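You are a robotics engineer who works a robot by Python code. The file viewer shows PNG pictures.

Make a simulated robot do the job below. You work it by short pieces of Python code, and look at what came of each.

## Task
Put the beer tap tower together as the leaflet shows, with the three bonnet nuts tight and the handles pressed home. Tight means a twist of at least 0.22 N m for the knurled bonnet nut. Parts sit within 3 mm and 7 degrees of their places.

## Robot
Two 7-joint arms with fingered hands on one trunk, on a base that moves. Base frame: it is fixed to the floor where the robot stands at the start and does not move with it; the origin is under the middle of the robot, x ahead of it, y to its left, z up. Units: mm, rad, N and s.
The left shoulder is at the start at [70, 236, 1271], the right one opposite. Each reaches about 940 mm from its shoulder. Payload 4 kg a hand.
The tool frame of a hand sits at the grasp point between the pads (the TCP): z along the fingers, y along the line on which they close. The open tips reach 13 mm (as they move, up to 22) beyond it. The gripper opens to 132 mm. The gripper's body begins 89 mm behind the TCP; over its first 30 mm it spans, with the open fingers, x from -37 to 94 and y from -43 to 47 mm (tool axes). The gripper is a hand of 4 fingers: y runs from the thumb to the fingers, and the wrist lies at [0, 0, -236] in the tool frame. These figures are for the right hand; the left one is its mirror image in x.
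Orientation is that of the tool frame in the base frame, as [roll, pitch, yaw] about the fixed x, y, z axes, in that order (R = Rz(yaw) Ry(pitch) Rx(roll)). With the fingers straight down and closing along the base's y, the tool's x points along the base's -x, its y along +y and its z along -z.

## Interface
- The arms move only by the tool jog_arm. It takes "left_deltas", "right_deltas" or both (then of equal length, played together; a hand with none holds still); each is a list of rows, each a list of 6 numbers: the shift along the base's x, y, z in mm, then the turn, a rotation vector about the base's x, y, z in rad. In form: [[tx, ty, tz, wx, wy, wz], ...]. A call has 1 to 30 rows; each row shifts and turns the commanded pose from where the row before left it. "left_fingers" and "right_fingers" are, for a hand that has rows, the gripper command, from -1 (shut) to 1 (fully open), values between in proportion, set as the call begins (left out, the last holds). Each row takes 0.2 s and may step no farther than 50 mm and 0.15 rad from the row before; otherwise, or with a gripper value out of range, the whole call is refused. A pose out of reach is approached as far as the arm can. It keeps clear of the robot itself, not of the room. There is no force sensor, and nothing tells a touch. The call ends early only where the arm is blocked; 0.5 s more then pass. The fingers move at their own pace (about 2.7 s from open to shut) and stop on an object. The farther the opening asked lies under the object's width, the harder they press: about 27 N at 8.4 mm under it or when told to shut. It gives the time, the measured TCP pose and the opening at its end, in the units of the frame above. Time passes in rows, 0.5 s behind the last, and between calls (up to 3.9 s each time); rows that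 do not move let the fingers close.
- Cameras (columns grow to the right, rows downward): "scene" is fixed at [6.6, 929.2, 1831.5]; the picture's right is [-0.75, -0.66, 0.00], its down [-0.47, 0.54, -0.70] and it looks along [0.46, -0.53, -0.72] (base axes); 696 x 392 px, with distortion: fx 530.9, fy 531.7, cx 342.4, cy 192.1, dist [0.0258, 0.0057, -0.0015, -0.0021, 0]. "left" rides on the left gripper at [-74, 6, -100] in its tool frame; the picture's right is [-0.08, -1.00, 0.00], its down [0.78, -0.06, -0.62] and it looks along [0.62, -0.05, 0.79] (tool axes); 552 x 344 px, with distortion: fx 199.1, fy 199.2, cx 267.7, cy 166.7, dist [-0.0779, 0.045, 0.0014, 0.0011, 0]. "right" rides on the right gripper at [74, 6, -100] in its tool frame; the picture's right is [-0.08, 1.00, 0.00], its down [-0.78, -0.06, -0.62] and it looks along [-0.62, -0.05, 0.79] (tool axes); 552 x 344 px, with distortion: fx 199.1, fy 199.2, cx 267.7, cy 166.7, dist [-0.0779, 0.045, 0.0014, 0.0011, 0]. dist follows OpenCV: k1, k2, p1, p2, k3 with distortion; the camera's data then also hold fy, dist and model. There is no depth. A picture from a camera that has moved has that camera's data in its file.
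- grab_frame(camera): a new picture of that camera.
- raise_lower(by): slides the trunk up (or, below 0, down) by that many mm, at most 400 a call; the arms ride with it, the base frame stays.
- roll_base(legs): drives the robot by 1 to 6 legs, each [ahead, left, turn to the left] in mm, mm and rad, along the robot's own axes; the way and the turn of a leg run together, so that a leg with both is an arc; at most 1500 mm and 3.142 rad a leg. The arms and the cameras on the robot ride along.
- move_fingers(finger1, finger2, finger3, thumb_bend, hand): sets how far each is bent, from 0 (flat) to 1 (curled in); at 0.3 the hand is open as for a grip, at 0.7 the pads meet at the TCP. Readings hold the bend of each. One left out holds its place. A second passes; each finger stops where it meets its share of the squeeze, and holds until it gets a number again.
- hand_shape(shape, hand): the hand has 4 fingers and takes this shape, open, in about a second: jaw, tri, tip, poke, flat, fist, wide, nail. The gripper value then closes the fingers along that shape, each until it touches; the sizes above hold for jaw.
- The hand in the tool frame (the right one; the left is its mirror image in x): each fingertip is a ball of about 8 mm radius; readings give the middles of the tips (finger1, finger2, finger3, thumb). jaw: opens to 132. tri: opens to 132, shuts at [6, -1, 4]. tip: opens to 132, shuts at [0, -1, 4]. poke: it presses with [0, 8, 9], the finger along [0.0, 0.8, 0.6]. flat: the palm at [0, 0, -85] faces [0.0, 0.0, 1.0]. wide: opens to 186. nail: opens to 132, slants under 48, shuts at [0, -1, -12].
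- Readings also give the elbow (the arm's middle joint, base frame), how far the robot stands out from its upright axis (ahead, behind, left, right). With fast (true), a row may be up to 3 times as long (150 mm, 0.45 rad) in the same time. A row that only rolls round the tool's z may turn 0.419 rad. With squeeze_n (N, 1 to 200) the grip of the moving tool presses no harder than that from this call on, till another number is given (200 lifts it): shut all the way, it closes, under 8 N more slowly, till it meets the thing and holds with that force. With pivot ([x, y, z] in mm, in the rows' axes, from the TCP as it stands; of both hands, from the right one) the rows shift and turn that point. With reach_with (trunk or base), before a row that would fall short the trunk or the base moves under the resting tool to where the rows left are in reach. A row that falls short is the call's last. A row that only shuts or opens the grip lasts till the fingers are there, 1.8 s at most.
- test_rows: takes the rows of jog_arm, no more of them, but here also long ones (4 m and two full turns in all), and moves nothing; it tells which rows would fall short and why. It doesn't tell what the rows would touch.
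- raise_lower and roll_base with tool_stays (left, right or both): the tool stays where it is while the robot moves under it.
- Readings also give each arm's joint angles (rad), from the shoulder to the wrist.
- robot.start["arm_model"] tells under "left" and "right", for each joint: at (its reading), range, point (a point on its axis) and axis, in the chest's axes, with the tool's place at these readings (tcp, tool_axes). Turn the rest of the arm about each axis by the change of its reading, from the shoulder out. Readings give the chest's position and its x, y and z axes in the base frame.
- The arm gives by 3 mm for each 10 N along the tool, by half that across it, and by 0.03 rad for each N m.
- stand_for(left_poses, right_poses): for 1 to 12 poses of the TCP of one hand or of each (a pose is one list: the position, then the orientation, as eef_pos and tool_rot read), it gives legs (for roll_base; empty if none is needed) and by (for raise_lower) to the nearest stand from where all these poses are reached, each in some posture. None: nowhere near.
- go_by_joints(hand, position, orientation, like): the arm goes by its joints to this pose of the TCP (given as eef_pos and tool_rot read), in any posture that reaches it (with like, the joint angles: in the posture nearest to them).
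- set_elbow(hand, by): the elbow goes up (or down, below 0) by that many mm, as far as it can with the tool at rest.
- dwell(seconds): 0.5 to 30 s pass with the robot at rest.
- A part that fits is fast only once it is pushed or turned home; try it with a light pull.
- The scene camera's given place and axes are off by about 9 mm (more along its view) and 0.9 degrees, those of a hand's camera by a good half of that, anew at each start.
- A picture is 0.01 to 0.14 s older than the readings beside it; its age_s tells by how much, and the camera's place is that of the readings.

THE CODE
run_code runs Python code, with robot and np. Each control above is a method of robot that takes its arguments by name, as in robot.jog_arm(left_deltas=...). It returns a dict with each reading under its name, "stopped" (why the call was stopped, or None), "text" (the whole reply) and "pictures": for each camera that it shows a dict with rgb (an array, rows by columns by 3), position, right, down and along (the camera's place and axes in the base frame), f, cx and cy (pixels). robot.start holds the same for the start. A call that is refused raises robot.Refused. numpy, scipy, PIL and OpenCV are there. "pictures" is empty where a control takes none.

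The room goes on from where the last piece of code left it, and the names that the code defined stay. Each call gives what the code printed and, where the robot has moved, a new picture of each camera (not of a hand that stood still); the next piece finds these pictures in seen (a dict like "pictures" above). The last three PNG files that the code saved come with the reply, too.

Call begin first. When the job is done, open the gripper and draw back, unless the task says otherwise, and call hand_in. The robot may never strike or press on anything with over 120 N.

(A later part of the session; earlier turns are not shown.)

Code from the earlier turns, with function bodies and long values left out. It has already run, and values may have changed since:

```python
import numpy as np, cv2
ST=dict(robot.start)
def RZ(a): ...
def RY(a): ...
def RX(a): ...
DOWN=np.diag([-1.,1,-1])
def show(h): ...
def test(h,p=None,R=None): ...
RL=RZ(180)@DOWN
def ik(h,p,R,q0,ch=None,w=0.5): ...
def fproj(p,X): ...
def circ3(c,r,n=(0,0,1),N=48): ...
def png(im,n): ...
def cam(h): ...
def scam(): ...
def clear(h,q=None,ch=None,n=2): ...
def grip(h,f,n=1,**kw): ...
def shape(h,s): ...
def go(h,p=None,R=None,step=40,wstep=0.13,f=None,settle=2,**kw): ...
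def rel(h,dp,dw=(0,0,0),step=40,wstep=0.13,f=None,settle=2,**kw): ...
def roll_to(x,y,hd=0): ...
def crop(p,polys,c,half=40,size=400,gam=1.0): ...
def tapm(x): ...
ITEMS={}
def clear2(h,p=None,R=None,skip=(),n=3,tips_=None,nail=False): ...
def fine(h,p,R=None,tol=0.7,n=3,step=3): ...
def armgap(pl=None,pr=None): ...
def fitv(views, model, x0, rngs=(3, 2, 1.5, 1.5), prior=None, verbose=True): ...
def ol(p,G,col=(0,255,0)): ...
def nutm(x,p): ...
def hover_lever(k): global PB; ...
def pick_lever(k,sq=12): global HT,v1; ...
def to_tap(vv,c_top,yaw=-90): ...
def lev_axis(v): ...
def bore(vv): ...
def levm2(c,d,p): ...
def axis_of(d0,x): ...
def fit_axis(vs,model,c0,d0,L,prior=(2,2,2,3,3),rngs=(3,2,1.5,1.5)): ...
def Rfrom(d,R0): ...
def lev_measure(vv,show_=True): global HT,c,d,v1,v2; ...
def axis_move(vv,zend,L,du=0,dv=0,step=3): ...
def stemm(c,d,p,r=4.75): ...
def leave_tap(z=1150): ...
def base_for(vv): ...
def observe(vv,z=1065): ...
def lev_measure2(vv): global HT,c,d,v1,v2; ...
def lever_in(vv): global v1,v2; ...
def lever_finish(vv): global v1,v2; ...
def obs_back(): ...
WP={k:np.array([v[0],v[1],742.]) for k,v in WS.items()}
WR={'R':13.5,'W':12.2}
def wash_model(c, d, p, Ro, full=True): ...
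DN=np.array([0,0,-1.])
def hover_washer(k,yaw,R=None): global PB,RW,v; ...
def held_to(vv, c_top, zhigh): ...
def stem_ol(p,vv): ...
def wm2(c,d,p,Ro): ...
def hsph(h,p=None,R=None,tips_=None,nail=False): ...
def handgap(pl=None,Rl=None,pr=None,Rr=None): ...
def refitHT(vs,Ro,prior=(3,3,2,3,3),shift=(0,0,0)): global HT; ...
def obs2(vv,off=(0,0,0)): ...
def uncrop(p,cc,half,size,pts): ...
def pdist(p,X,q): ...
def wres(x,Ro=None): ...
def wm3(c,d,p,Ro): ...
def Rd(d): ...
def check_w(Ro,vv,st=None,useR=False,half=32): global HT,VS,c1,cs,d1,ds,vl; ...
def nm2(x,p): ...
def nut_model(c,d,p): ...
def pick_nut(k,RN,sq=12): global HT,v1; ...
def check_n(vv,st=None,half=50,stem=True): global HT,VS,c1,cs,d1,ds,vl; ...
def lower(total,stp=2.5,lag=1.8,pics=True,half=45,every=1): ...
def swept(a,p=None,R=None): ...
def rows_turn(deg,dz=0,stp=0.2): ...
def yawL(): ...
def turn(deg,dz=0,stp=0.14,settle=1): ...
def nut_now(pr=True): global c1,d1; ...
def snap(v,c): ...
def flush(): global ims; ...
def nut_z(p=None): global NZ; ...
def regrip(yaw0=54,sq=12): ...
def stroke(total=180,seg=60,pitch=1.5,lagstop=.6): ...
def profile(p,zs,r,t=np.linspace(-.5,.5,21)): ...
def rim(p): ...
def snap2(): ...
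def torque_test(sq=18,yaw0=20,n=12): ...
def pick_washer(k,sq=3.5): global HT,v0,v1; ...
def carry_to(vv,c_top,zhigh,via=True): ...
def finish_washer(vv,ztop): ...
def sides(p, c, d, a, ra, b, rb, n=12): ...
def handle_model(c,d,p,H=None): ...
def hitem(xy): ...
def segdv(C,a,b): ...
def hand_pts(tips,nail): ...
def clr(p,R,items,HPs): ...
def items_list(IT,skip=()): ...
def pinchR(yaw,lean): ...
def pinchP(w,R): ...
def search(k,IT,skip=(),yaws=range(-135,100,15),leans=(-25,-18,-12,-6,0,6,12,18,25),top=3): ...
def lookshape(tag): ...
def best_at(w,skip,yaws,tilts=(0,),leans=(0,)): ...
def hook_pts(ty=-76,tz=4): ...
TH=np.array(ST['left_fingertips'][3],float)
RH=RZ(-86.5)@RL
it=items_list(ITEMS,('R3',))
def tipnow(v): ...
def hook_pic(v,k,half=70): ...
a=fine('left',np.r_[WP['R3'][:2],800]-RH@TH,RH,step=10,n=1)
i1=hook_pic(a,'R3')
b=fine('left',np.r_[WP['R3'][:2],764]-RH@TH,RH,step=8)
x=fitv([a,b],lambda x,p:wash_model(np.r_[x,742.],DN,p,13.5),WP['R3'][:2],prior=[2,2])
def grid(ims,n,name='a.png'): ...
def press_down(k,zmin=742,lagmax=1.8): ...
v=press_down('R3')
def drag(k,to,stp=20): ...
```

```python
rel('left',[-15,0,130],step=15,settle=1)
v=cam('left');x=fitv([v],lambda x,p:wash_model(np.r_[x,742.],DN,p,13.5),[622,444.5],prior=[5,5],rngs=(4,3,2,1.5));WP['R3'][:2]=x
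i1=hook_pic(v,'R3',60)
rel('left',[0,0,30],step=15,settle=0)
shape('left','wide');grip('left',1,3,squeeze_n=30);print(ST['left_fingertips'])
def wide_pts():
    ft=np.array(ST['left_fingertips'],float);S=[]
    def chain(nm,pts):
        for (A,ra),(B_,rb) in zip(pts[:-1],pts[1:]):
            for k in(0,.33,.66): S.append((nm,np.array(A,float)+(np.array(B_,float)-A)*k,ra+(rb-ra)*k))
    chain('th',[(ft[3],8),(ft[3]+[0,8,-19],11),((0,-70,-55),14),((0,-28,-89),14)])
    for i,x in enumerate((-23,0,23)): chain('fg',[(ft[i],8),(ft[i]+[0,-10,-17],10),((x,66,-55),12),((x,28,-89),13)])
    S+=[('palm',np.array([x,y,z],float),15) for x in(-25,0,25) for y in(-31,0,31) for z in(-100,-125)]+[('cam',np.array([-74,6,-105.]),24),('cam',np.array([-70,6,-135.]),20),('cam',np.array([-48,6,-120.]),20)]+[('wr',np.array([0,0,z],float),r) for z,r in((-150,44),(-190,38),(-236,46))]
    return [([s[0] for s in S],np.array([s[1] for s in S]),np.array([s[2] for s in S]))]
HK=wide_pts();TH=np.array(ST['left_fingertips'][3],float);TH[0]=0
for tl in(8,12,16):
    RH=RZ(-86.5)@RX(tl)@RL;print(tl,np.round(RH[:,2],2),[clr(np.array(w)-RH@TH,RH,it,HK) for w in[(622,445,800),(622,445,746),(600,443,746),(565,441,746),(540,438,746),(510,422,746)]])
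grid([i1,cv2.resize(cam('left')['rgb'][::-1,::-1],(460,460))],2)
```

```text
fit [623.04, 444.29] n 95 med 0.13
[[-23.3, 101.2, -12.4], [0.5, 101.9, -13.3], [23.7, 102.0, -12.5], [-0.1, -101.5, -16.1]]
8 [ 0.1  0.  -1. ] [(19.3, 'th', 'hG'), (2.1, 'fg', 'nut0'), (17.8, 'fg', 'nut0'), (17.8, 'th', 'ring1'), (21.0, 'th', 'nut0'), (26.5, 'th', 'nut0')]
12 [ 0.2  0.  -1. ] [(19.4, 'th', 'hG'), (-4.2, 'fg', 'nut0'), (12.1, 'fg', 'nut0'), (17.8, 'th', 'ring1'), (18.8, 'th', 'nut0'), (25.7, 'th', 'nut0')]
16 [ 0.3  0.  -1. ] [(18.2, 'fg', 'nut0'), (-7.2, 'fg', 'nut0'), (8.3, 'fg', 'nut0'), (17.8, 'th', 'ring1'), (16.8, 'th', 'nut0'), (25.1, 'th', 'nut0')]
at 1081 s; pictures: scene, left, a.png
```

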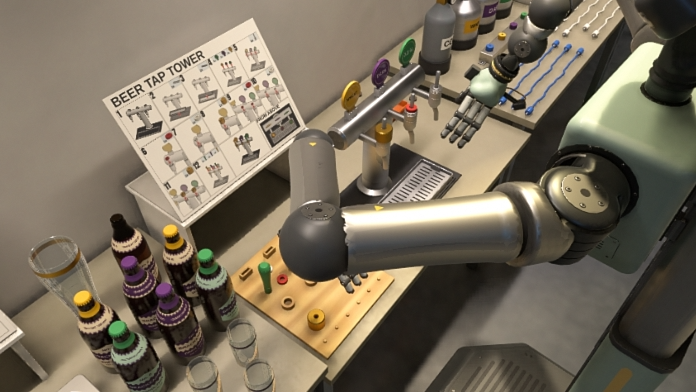

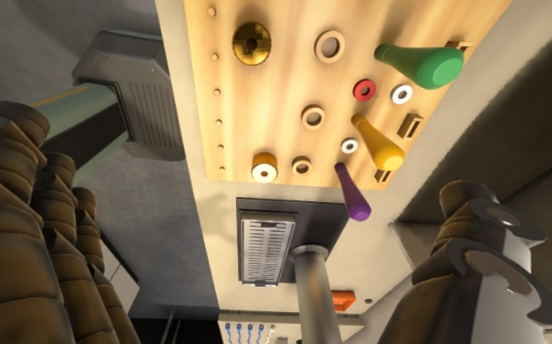

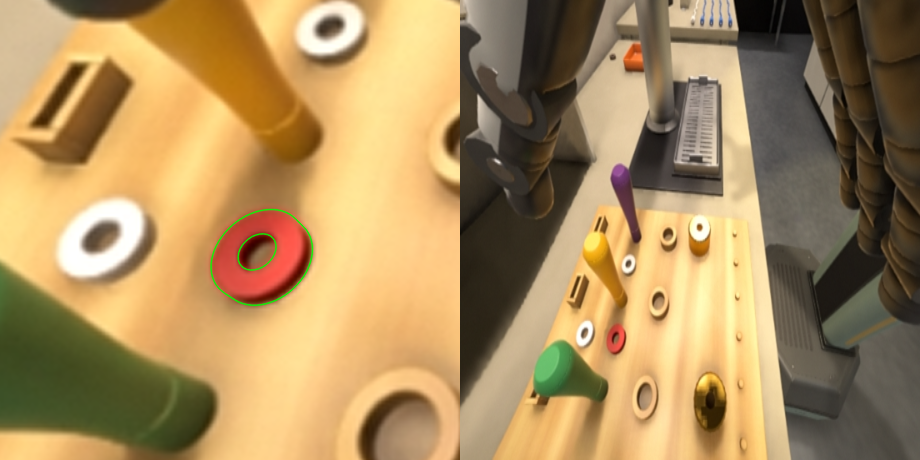

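```python
for tl in(-6,-9,-12):
    RH=RZ(-86.5)@RX(tl)@RL;print(tl,np.round(RH[:,2],2),'finger z',round((RH@(np.array(ST['left_fingertips'][1])-TH))[2]+746),[clr(np.array(w)-RH@TH,RH,it,HK) for w in[(623,445,800),(645,445,743),(623,445,746),(600,443,746),(565,441,746),(540,438,746),(510,422,746)]])
```

```text
-6 [-0.1 -0.  -1. ] finger z 764 [(17.8, 'th', 'hG'), (7.4, 'th', 'W3'), (22.3, 'th', 'hG'), (29.1, 'th', 'ring1'), (17.8, 'th', 'ring1'), (23.4, 'th', 'ring1'), (29.4, 'th', 'nut0')]
-9 [-0.2 -0.  -1. ] finger z 775 [(17.5, 'th', 'hG'), (7.4, 'th', 'W3'), (21.6, 'th', 'hG'), (29.5, 'th', 'ring1'), (17.8, 'th', 'ring1'), (23.4, 'th', 'ring1'), (30.1, 'th', 'nut0')]
-12 [-0.2 -0.  -1. ] finger z 786 [(17.2, 'th', 'hG'), (7.4, 'th', 'W3'), (21.0, 'th', 'hG'), (29.9, 'th', 'ring1'), (17.8, 'th', 'ring1'), (23.4, 'th', 'ring1'), (30.9, 'th', 'nut0')]
at 1081 s; pictures: none, as the robot has not moved
```

```python
RH=RZ(-86.5)@RX(-12)@RL
go('left',np.r_[WP['R3'][:2],880]-RH@TH,RH,step=20,settle=0)
a=fine('left',np.r_[WP['R3'][:2],800]-RH@TH,RH,step=10,n=1);i1=hook_pic(a,'R3')
b=fine('left',np.r_[WP['R3'][:2],762]-RH@TH,RH,step=8);i2=hook_pic(b,'R3',50)
v=press_down('R3',zmin=743,lagmax=1.6);grid([i1,i2,hook_pic(v,'R3',50)],3)
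```

```text
[(756.9, -1.0), (754.0, -0.9), (752.7, -0.7), (751.4, -0.5), (749.6, -0.8), (748.3, -0.6), (748.2, 0.8), (748.4, 2.5)] [625.  444.2 748.4] [-0.4, -102.7, -17.5]
at 1092 s; pictures: scene, left, a.png
```

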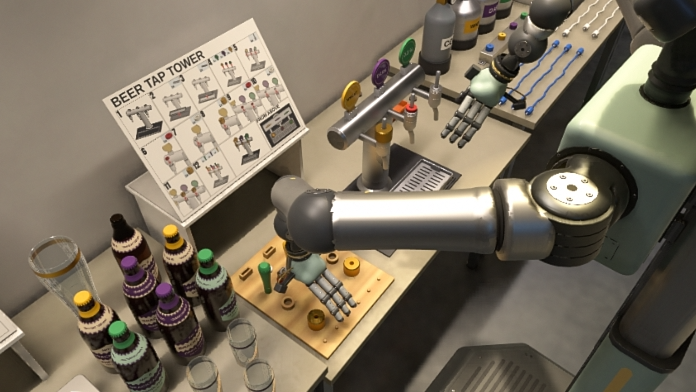

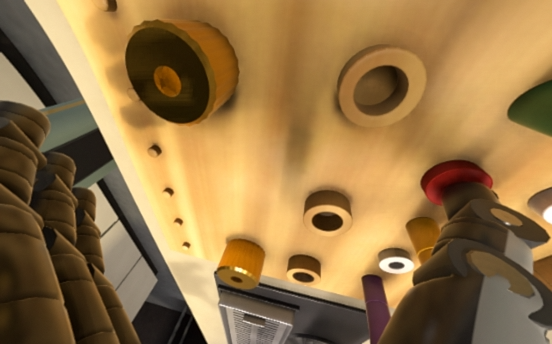

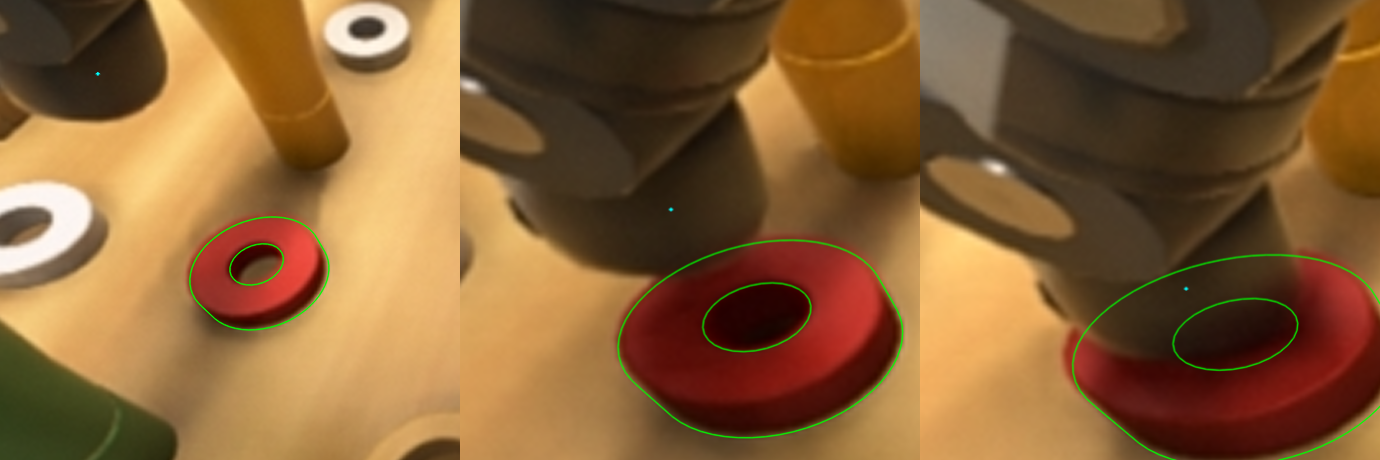

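```python
drag('R3',(560,441),stp=16)
```

```text
[608.4 443.  747. ] [-0.4, -102.7, -17.1] [90. 27. 13.]
[593.1 442.3 747.2] [-0.1, -103.0, -17.1] [95. 27. 14.]
[577.  440.6 747.8] [-0.1, -103.0, -17.1] [82. 21. 12.]
[561.6 441.  748.1] [-0.1, -103.0, -17.1] [98. 36. 19.]
at 1097 s; pictures: scene, left, a.png
```

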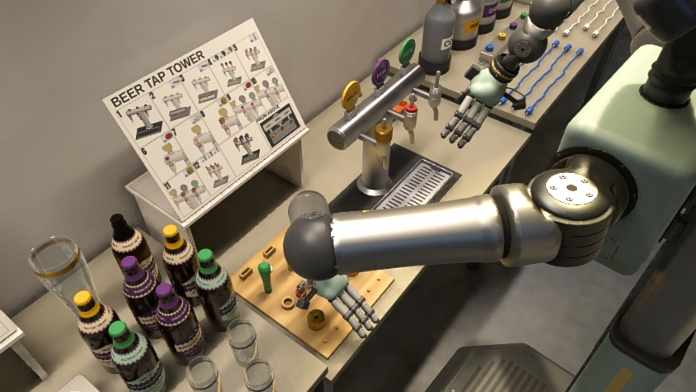

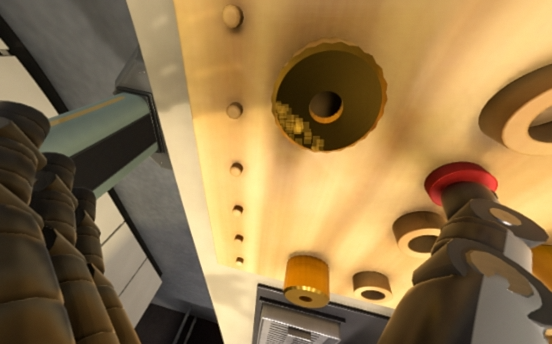

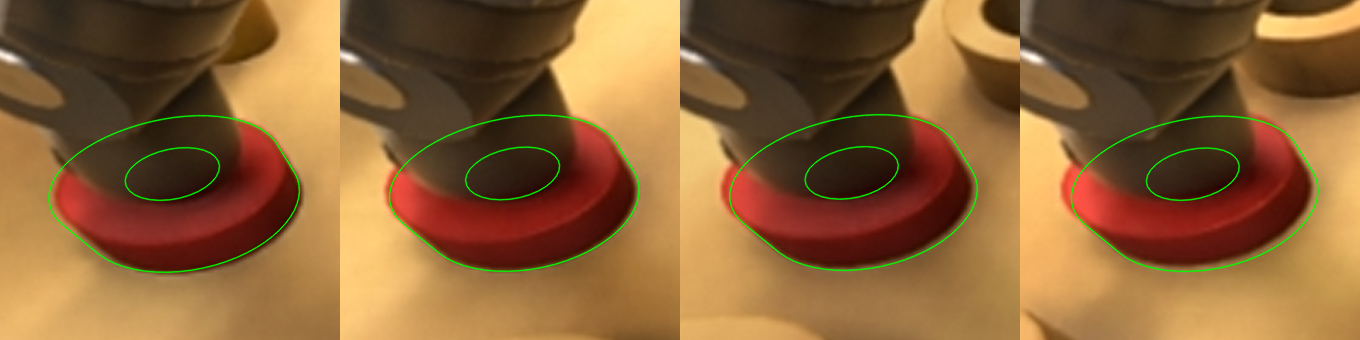

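```python
drag('R3',(536,438),stp=16);drag('R3',(503,417),stp=20)
t=tipnow(cam('left'));rel('left',[0,0,12],step=4,settle=0);rel('left',[0,0,45],step=15)
v=cam('left');x=fitv([v],lambda x,p:wash_model(np.r_[x,742.],DN,p,13.5),t[:2]+[1,0],prior=[5,5],rngs=(4,3,2,1.5));WP['R3'][:2]=x
print(ITEMS['R3']);ITEMS['R3']=[(np.r_[x,735],np.r_[x,736],13.5)]
png(hook_pic(v,'R3',70),'b.png')
it=items_list(ITEMS,('W2',));print([clr(np.array(w)-RH@TH,RH,it,HK) for w in[(636,361.5,850),(636,361.5,800),(636,361.5,746),(600,359,746),(570,358,746),(545,360,746)]])
```

```text
[544.2 439.2 746.9] [0.0, -101.8, -15.4] [99. 27. 15.]
[537.6 440.1 747.9] [-0.9, -103.3, -17.6] [120.  61.  35.]
washer not seen
[520.5 428.9 747.4] [-0.3, -102.2, -16.3] [87. 23. 13.]
[503.9 417.9 747.4] [-0.7, -102.3, -16.8] [93. 28. 15.]
fit [501.49, 416.58] n 95 med 0.11
[(array([637.6, 444.8, 738. ]), array([634.7, 451.6, 738. ]), 4), (array([634.8, 451.5, 738. ]), array([628. , 454.3, 738. ]), 4), (array([628.1, 454.3, 738. ]), array([621.3, 451.4, 738. ]), 4), (array([621.4, 451.5, 738. ]), array([618.6, 444.7, 738. ]), 4), (array([618.6, 444.8, 738. ]), array([621.5, 438. , 738. ]), 4), (array([621.4, 438.1, 738. ]), array([628.3, 435.3, 738. ]), 4), (array([628.1, 435.3, 738. ]), array([634.9, 438.2, 738. ]), 4), (array([634.8, 438.1, 738. ]), array([637.6, 444.9, 738. ]), 4)]
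[(25.3, 'th', 'hY'), (16.1, 'th', 'hY'), (19.0, 'th', 'hY'), (26.8, 'th', 'ring2'), (17.6, 'th', 'ring1'), (21.6, 'th', 'ring1')]
at 1104 s; pictures: scene, left, a.png, b.png
```

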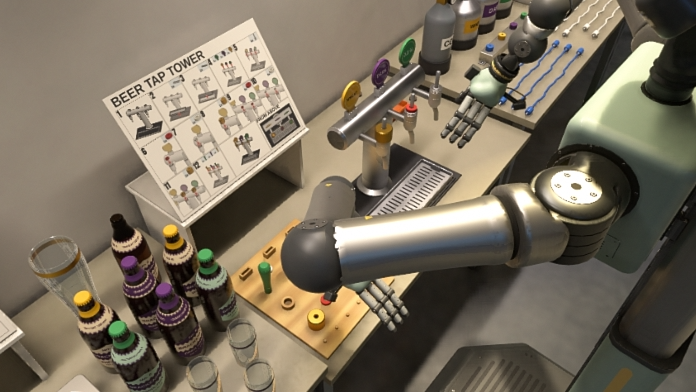

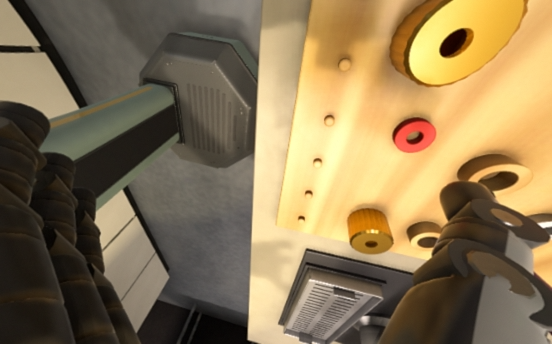

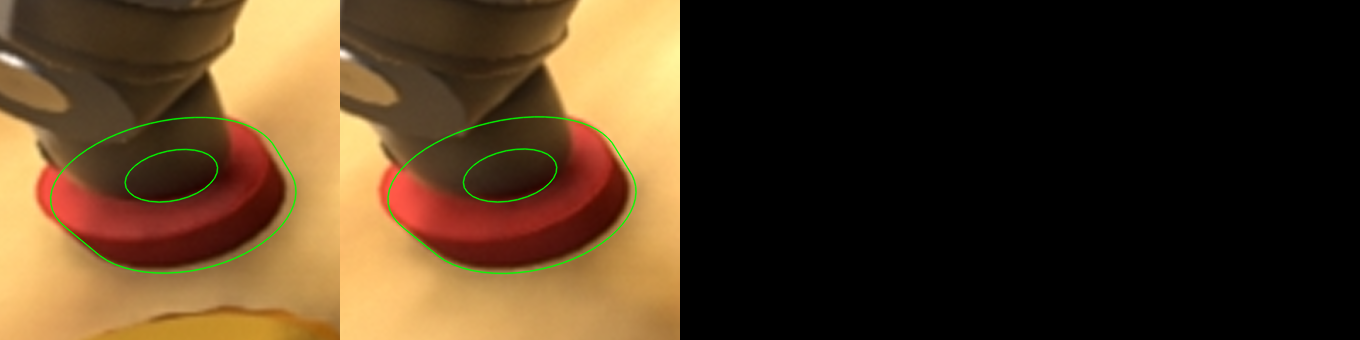

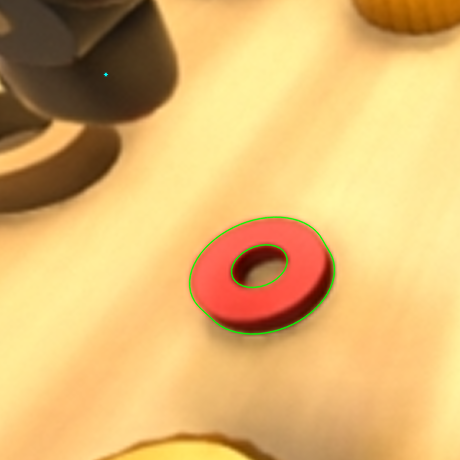

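```python
go('left',np.r_[520,400,880]-RH@TH,RH,step=25,settle=0)
go('left',np.r_[WP['W2'][:2],880]-RH@TH,RH,step=25,settle=0)
a=fine('left',np.r_[WP['W2'][:2],855]-RH@TH,RH,step=10,n=1)
a=fine('left',np.r_[WP['W2'][:2],800]-RH@TH,RH,step=10,n=1)
wmod=lambda x,p:[circ3(np.r_[x,742.],11.9),circ3(np.r_[x,742.],5.4,N=30)]
x=fitv([a],wmod,WP['W2'][:2],prior=[2,2]);WP['W2'][:2]=x;i1=hook_pic(a,'W2')
b=fine('left',np.r_[WP['W2'][:2],762]-RH@TH,RH,step=8);i2=hook_pic(b,'W2',50)
v=press_down('W2',zmin=743,lagmax=1.6);grid([i1,i2,hook_pic(v,'W2',50)],3,'b.png')
drag('W2',(604,359.5),stp=16)
```

```text
fit [636.48, 362.49] n 82 med 0.11
[(756.2, -1.3), (754.6, 0.1), (753.1, 0.1), (750.8, -0.7), (749.9, -0.1), (747.8, -0.7), (748.5, 1.5), (747.0, 1.5), (746.7, 2.7)] [640.3 361.4 746.7] [0.6, -103.5, -16.8]
[621.7 361.4 747.5] [0.2, -101.8, -16.1] [140. 110.  71.]
[607.  359.8 746.6] [0.5, -102.2, -16.4] [154. 124.  90.]
at 1122 s; pictures: scene, left, b.png, a.png
```

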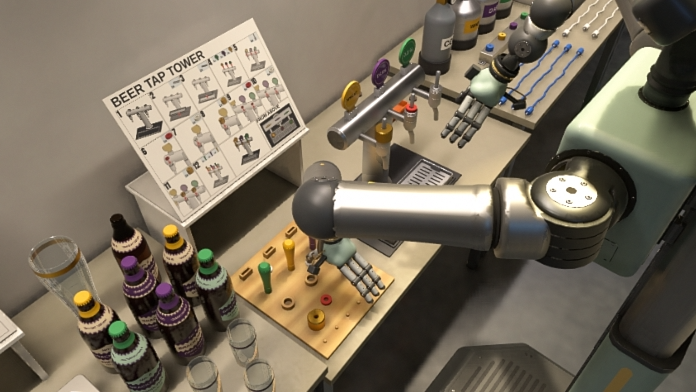

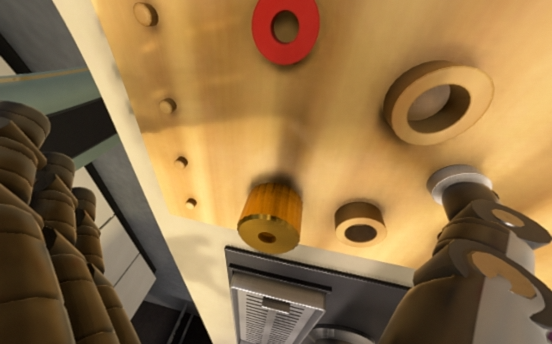

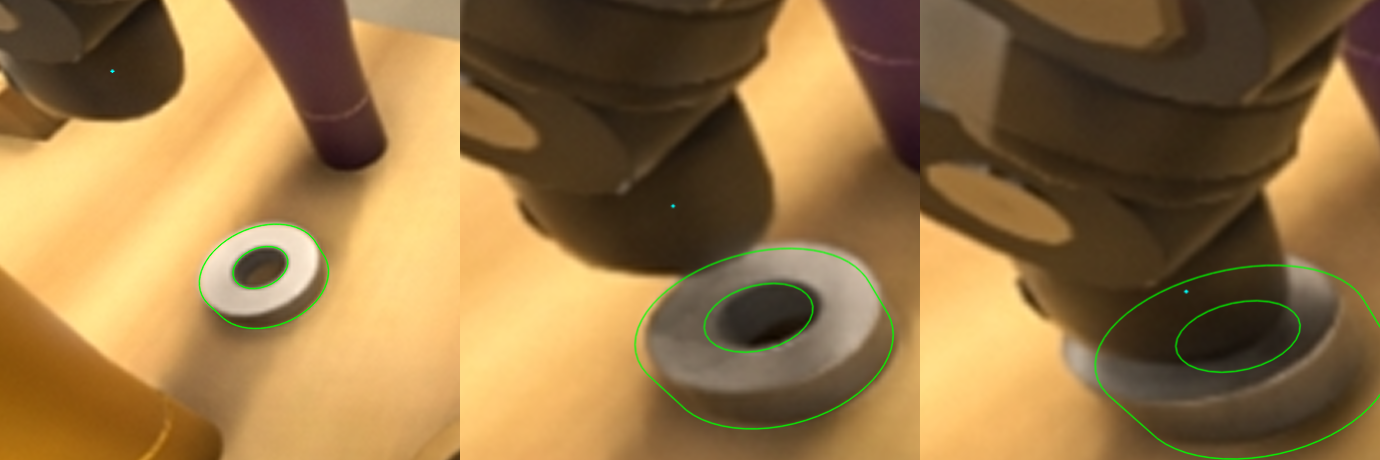

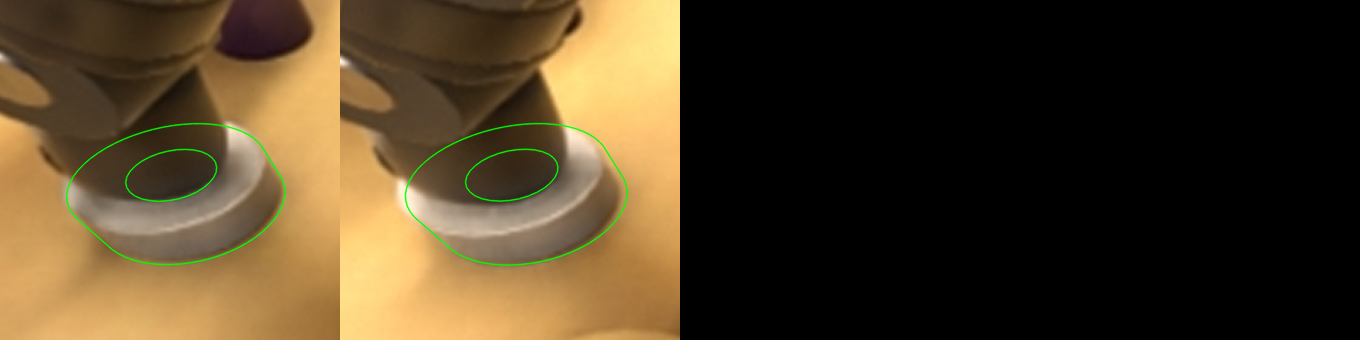

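```python
drag('W2',(570,358),stp=20);drag('W2',(546,359),stp=20)
t=tipnow(cam('left'));rel('left',[0,0,12],step=4,settle=0);rel('left',[0,0,45],step=15)
v=cam('left');x=fitv([v],wmod,t[:2]+[-1,0],prior=[5,5],rngs=(4,3,2,1.5));WP['W2'][:2]=x;ITEMS['W2']=[(np.r_[x,735],np.r_[x,736],12.5)]
png(hook_pic(v,'W2',70),'b.png')
it=items_list(ITEMS,('W3',));o=[]
for yaw in range(-110,-60,5):
    for tl in range(-40,3,4):
        R=RZ(yaw)@RX(tl)@RL;p=np.r_[WP['W3'][:2],747]-R@TH;c=clr(p,R,it,HK);fz=(p+R@np.array(ST['left_fingertips'][1]))[2]
        if fz>750:o.append((c,yaw,tl,round(fz)))
print(sorted(o,reverse=True)[:6])
for dx in(0,5,10):
    for tl in(3,6): print('W3',dx,best_at(WP['W3'][:2]+[dx,0],('R3','W2','W3'),range(70,120,5),(tl,)))
```

```text
[586.3 358.6 746.4] [0.5, -102.2, -16.4] [146. 115.  82.]
[570.7 358.  746.6] [0.5, -102.2, -16.4] [132. 105.  76.]
[550.1 358.3 747.1] [0.2, -101.9, -17.0] [130. 105.  76.]
[545.9 360.5 747.3] [-0.8, -102.5, -16.9] [171. 131.  80.]
fit [542.17, 360.41] n 82 med 0.12
[((16.1, 'wr', 'shelf'), -65, -36, 864), ((16.1, 'wr', 'shelf'), -105, -36, 864), ((15.8, 'palm', 'hY'), -110, -36, 864), ((15.1, 'wr', 'shelf'), -70, -36, 864), ((15.0, 'wr', 'shelf'), -100, -36, 864), ((14.6, 'palm', 'hY'), -85, -32, 852)]
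W3 0 ((-0.0, 'palm', 'hY'), 110, 3, 0)
W3 0 ((1.4, 'palm', 'hG'), 110, 6, 0)
W3 5 ((1.7, 'palm', 'hG'), 105, 3, 0)
W3 5 ((4.3, 'palm', 'hG'), 105, 6, 0)
W3 10 ((4.9, 'palm', 'hG'), 100, 3, 0)
W3 10 ((8.6, 'palm', 'hY'), 95, 6, 0)
at 1133 s; pictures: scene, left, a.png, b.png
```

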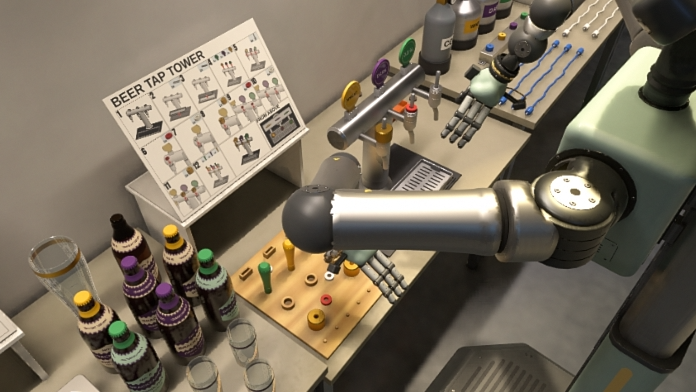

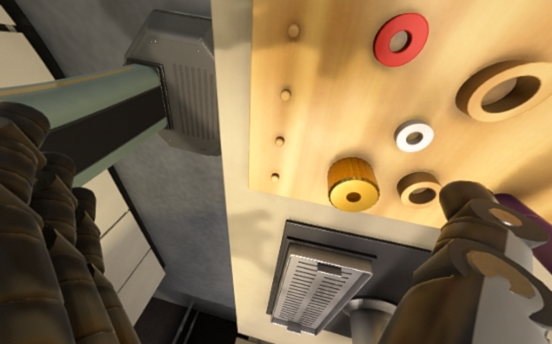

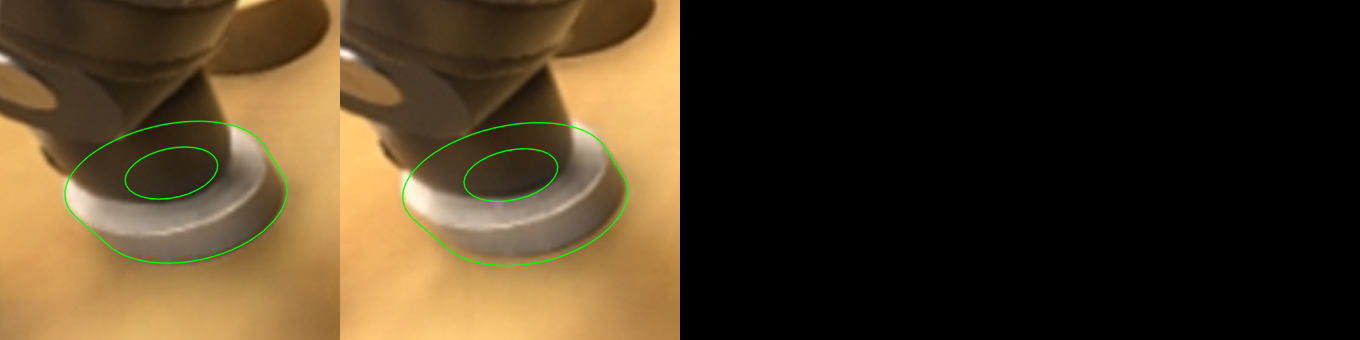

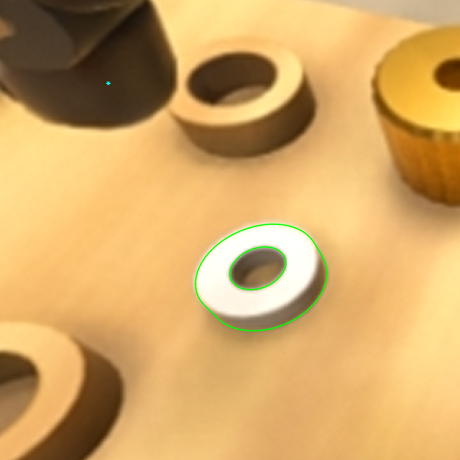

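```python
for tl in(-26,-30,-34):
    R=RZ(-86.5)@RX(tl)@RL
    print(tl,[clr(np.array(w)-R@TH,R,it,HK) for w in[(560,441,800),(630,445,800),(673,446.6,800),(673,446.6,765),(676,446.6,744),(650,445,744),(628,445,744),(600,443,744),(560,441,744)]])
RH3=RZ(-86.5)@RX(-31)@RL
test('left',np.r_[WP['W3'][:2],747]-RH3@TH,RH3)
```

```text
-26 [(50.6, 'th', 'ring0'), (15.5, 'th', 'hY'), (28.4, 'th', 'hY'), (19.7, 'th', 'hY'), (5.4, 'palm', 'hY'), (-1.0, 'palm', 'hY'), (10.1, 'palm', 'hY'), (28.7, 'th', 'hY'), (17.8, 'th', 'ring0')]
-30 [(50.6, 'th', 'ring0'), (15.5, 'th', 'hY'), (30.7, 'th', 'hY'), (22.4, 'th', 'hY'), (11.3, 'palm', 'hY'), (-0.0, 'palm', 'hY'), (6.5, 'palm', 'hY'), (26.9, 'palm', 'hY'), (17.7, 'th', 'ring0')]
-34 [(50.6, 'th', 'ring0'), (15.5, 'th', 'hY'), (33.1, 'th', 'hY'), (25.4, 'th', 'hY'), (17.5, 'palm', 'hY'), (2.3, 'palm', 'hY'), (3.8, 'palm', 'hY'), (21.1, 'palm', 'hY'), (17.7, 'th', 'ring0')]
left hand would fall short: row 1 (row 1: joint 3 at its end (1 is at the shoulder); short by 24.0 mm and 0.052 rad; another posture of the arm reaches the last pose; with reach_with the robot looks for a place from which the rows are in reach)
left fingertips at the last pose, as now bent (base frame): [[496.0, 459.0, 847.0], [497.0, 436.0, 848.0], [499.0, 413.0, 848.0], [674.0, 447.0, 746.0]]
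at 1133 s; pictures: scene
```

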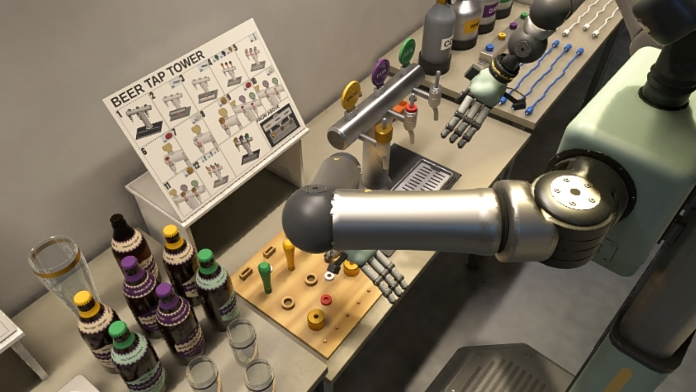

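```python
go('left',np.r_[520,400,900]-RH@TH,RH,step=25,settle=0)
def park_right():
    b=ST['robot x, y, heading'];go('right',[b[0]+390,b[1]-260,1010],RZ(15)@RY(-8)@DOWN,step=30,settle=0)
park_right();print(clear2('right'),armgap())
roll_to(75,190,0)
print(clear2('right'),armgap())
RH3=RZ(-86.5)@RX(-31)@RL
go('left',np.r_[540,441,860]-RH3@TH,RH3,step=25);show('left')
test('left',np.r_[WP['W3'][:2]+[18,0],747]-RH3@TH,RH3)
for w in[(673,446.6,800),(673,446.6,746),(691,447,746),(691,447,765),(691,447,800),(650,445,800)]:
    p=np.array(w)-RH3@TH;q,e=ik('left',p,RH3,np.array(ST['left_joint angles']));print(w,clr(p,RH3,it,HK),round(e,1),clear('left',q))
```

```text
[(139, 'f3', 'tapR'), (147, 'f3', 'shankR'), (147, 'f3', 'stemR')] (347, 'upper', 'upper')
base [75.3, 195.4, -0.006]
[(80, 'f3', 'tapM'), (80, 'f4', 'tapR'), (85, 'palm', 'stemR')] (347, 'upper', 'upper')
left pos [444.5 433.9 898.7] rot [148.9  -0.2 -86.6] gap 185.2 q [1.78, 0.702, -2.168, 1.84, -1.321, 0.527, -0.478] elb [427.4, 630.7, 1309.9] t 1139.4
every row is in reach
left fingertips at the last pose, as now bent (base frame): [[514.0, 458.0, 848.0], [516.0, 435.0, 849.0], [517.0, 412.0, 849.0], [692.0, 447.0, 747.0]]
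(673, 446.6, 800) (31.3, 'th', 'hY') 0.0 [(52, 'cam', 'bottle'), (66, 'wrist', 'leaflet')]
(673, 446.6, 746) (12.1, 'palm', 'hY') 0.0 [(37, 'wrist', 'shelf'), (51, 'cam', 'bottle')]
(691, 447, 746) (16.6, 'th', 'holdG') 0.0 [(21, 'wrist', 'shelf'), (35, 'flange', 'shelf')]
(691, 447, 765) (22.8, 'th', 'holdG') 0.0 [(33, 'wrist', 'shelf'), (39, 'flange', 'shelf')]
(691, 447, 800) (43.5, 'th', 'hY') 0.0 [(49, 'wrist', 'leaflet'), (55, 'cam', 'bottle')]
(650, 445, 800) (18.6, 'th', 'hY') 0.0 [(53, 'cam', 'bottle'), (70, 'cam', 'neck')]
at 1139 s; pictures: scene, right, left
```

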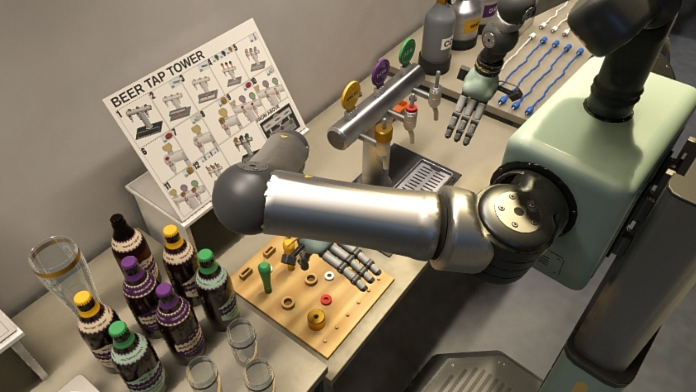

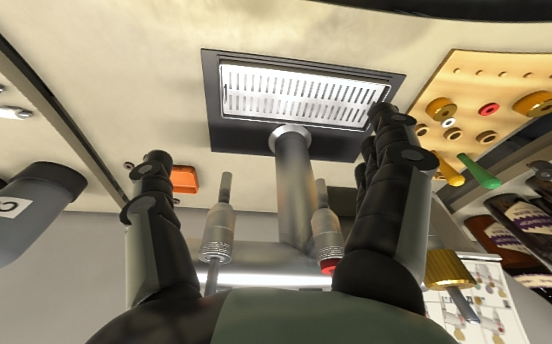

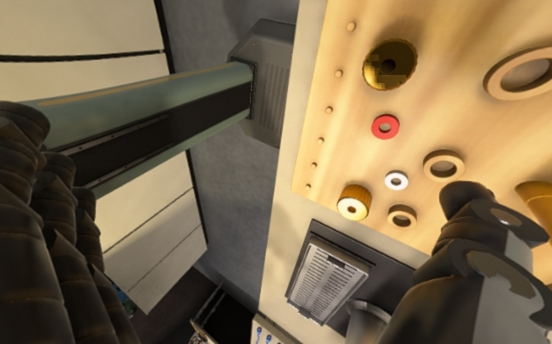

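```python
RH=RH3
go('left',np.r_[WP['W3'][:2],862]-RH@TH,RH,step=20,settle=0)
a=fine('left',np.r_[WP['W3'][:2],800]-RH@TH,RH,step=10,n=1)
x=fitv([a],wmod,WP['W3'][:2],prior=[2,2]);WP['W3'][:2]=x;i1=hook_pic(a,'W3')
b=fine('left',np.r_[WP['W3'][:2],764]-RH@TH,RH,step=8);i2=hook_pic(b,'W3',60)
grid([i1,i2,crop(scam(),[],WP['W3']+[0,0,60],50,460)],3,'b.png');print(clear('left'))
```

```text
fit [674.21, 447.49] n 82 med 0.13
[(47, 'wrist', 'shelf'), (51, 'cam', 'bottle')]
at 1146 s; pictures: scene, left, b.png
```

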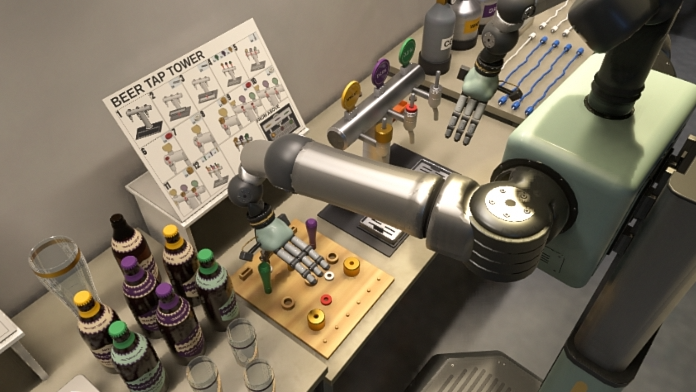

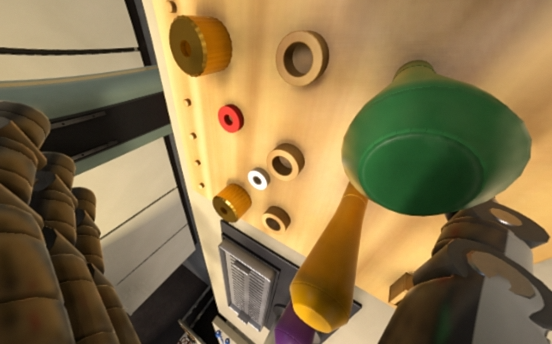

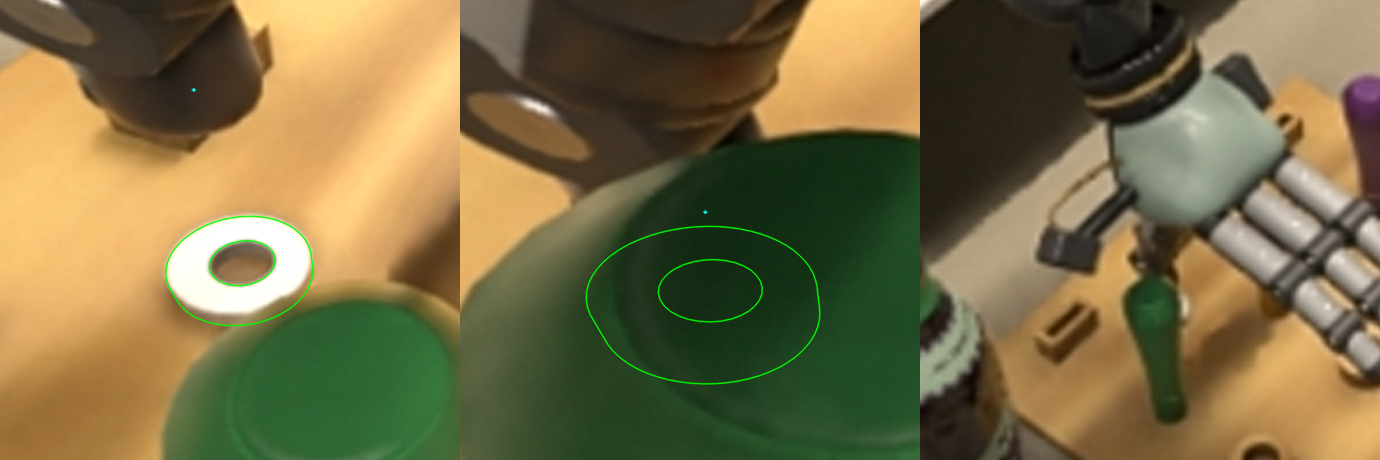

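```python
v=press_down('W3',zmin=743.5,lagmax=1.6)
t=tipnow(v);rel('left',[691.5-t[0],447-t[1],0],step=3,settle=1);t=tipnow(cam('left'));print(t)
rel('left',[0,0,12],step=4,settle=0);rel('left',[0,0,48],step=12)
v=cam('left');x=fitv([v],wmod,t[:2],prior=[5,5],rngs=(4,3,2,1.5));WP['W3'][:2]=x;ITEMS['W3']=[(np.r_[x,735],np.r_[x,736],12.5)]
png(hook_pic(v,'W3',70),'b.png')
for tl in(0,3,6): print('W3',best_at(WP['W3'],('R3','W2','W3'),range(70,120,5),(tl,)))
```

```text
[(760.3, 1.0), (757.9, 1.6), (755.0, 0.3), (753.5, 0.3), (752.5, 0.7), (750.7, 0.4), (749.3, 0.6), (750.2, 2.9)] [676.1 448.6 750.2] [-0.6, -102.3, -16.3]
[693.3 446.1 750. ]
fit [693.02, 445.22] n 82 med 0.1
W3 ((8.3, 'f4', 'hY'), 100, 0, 0)
W3 ((12.5, 'palm', 'hY'), 95, 3, 0)
W3 ((8.2, 'f2', 'holdG'), 80, 6, 0)
at 1156 s; pictures: scene, left, b.png
```

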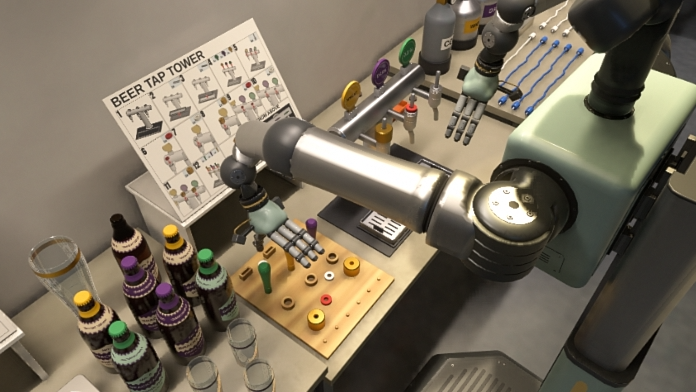

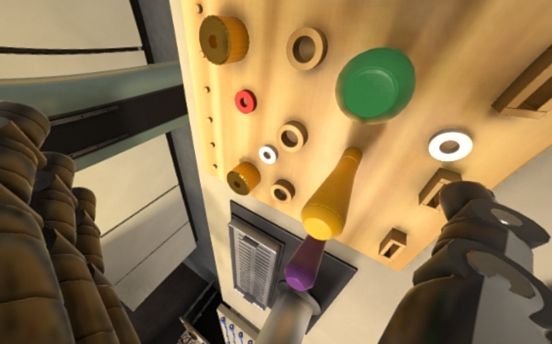

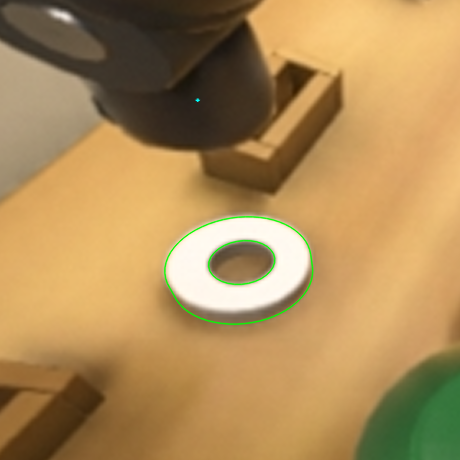

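```python
go('left',np.r_[WP['W3'][:2],870]-RH@TH,RH,step=15,settle=0)
go('left',np.r_[560,440,900]-RH@TH,RH,step=25,settle=0)
go('left',[480,450,950],RZ(-65)@RL,step=30,settle=0)
shape('left','nail');grip('left',-0.45,2,squeeze_n=20);print(ST['left_fingertips'])
go('left',[450,560,1080],step=30,settle=0);print(clear('left'),clear2('left',nail=True))
```

```text
[[-22.9, 100.5, -11.2], [-0.7, 26.8, -10.8], [23.1, 100.6, -10.9], [-0.8, -28.7, -13.5]]
[(172, 'palm', 'neck'), (213, 'cam', 'neck')] [(117, 'f4', 'neck'), (175, 'f4', 'bottle'), (178, 'palm', 'neck')]
at 1166 s; pictures: scene, left
```

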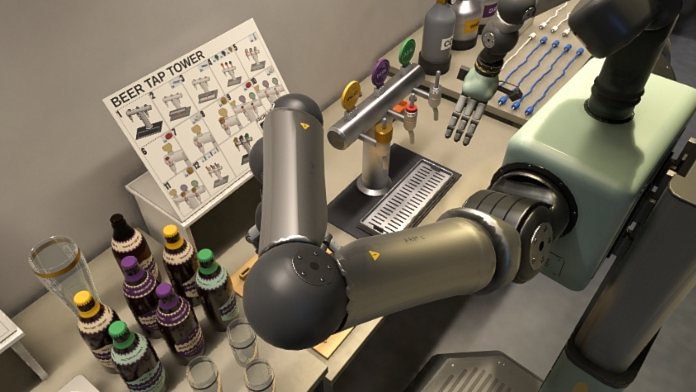

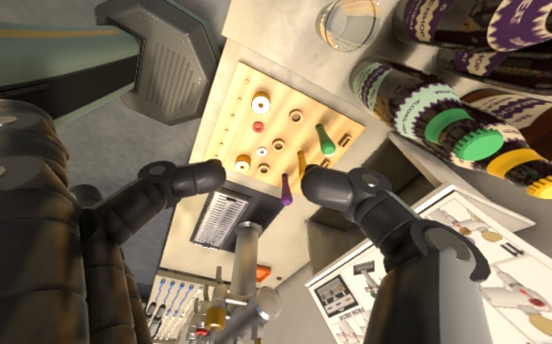

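```python
roll_to(20,-133,0)
obs2(-120,(0,-10,0));show('right')
print(best_at(WP['R3'],('R3',),range(-130,-40,5)))
test('left',np.r_[WP['R3'][:2],728],RZ(-60)@RL)
go('left',[470,380,950],RZ(-60)@RL,step=35,settle=0)
hover_washer('R3',-60);show('left');print(clear('left'))
```

```text
base [20.6, -134.4, 0.003]
pred gap (326, 'f3', 'f3') [(104, 'f3', 'tapR')]
(329, 'f3', 'f3')
right pos [ 476.4 -217.1 1058.6] rot [-179.7   27.9 -152.3] gap 131.8 q [2.107, 0.653, -1.866, 2.414, -1.14, -0.159, 1.271] elb [343.8, -558.3, 1405.9] t 1172.5
((20.6, 'f4', 'ring0'), -60, 0, 0)
every row is in reach
left fingertips at the last pose, as now bent (base frame): [[403.0, 384.0, 740.0], [479.0, 401.0, 741.0], [426.0, 344.0, 740.0], [526.0, 428.0, 743.0]]
NOTE: ['left hand out of reach, approached as far as the arm can: row 1 (row 1: joint 3, 5 at its end (1 is at the shoulder); short by 24.0 mm and 0.017 rad)']
fit [501.69, 417.71] n 95 med 0.17
shift [0.2 1.1]
left pos [501.1 415.5 752.4] rot [-180.     0.2  -60.4] gap 37.4 q [1.511, 1.094, -2.215, 1.279, -0.89, 0.154, -0.801] elb [267.8, 399.0, 1240.7] t 1180.0
[(154, 'cam', 'bottle'), (158, 'palm', 'bottle')]
at 1180 s; pictures: scene, right, left, a.png
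```

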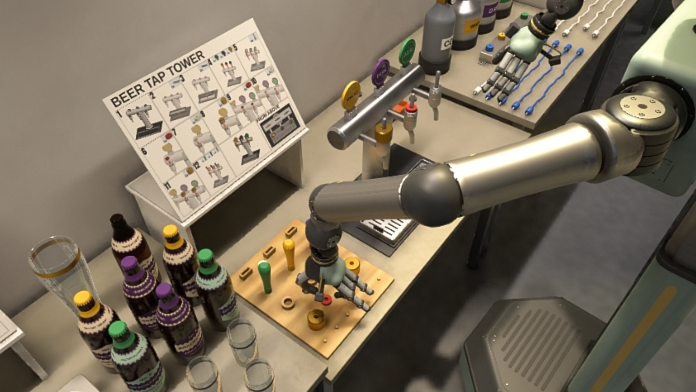

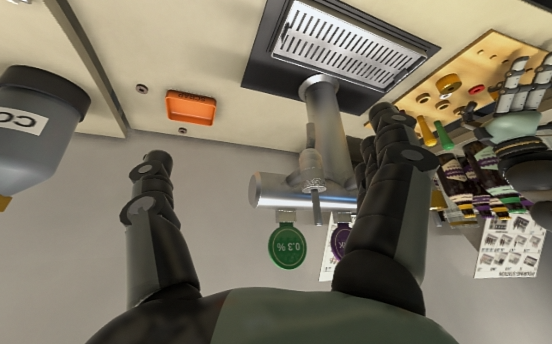

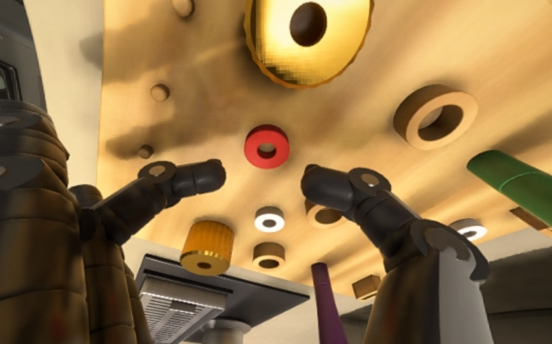

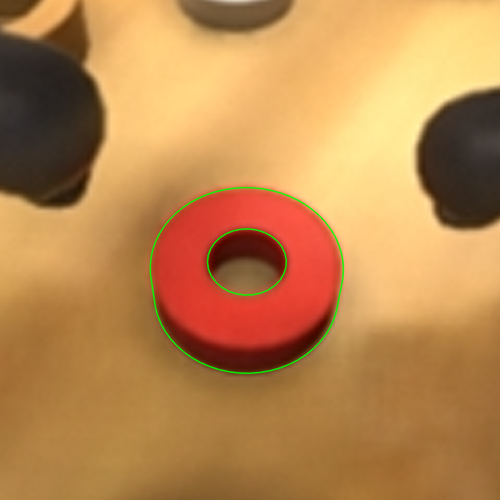

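```python
RW=RZ(-73)@RL;PB=np.r_[WP['R3'][:2],732]-RW@[0,-1.3,0]
print(clear2('left',PB-[0,0,4],RW,skip=('R3',),nail=True));test('left',PB-[0,0,6],RW)
fine('left',PB+[0,0,20],RW,step=6,n=1)
pick_washer('R3')
```

```text
[(12, 'f4', 'ring1'), (28, 'f4', 'ring0'), (38, 'f2', 'nut0')]
every row is in reach
left fingertips at the last pose, as now bent (base frame): [[397.0, 409.0, 738.0], [475.0, 409.0, 739.0], [410.0, 365.0, 738.0], [527.0, 425.0, 740.0]]
[(735.2, 1.0), (733.5, 0.8), (732.0, 0.8), (730.8, 1.1), (729.7, 1.5), (729.2, 2.5)]
left pos [501.8 415.1 729.9] rot [179.9   0.2 -73.3] gap 23.4 q [1.428, 1.056, -2.189, 1.213, -0.843, 0.168, -1.033] elb [282.2, 386.2, 1223.6] t 1188.4
[[-23.0, 100.0, -9.9], [0.3, 17.3, -10.9], [23.2, 99.2, -10.0], [-0.3, -22.4, -12.1]]
left pos [501.5 416.9 754.2] rot [179.9   0.3 -73.3] gap 21.7 q [1.492, 1.103, -2.18, 1.274, -0.909, 0.145, -1.042] elb [268.7, 398.8, 1236.1] t 1189.9
[[-22.9, 89.7, -3.2], [0.3, 17.3, -10.9], [22.6, 91.0, -1.7], [-0.1, -23.4, -12.1]]
fit [-0.08, -0.58, -0.87, 0.35, -2.45] n 112 med 0.11
end [-44.  403.2 758.7] tilt u,v [ 0.2 -2.4]
HT [ -0.7  -2.  -11.8]
at 1190 s; pictures: scene, left, a.png
```

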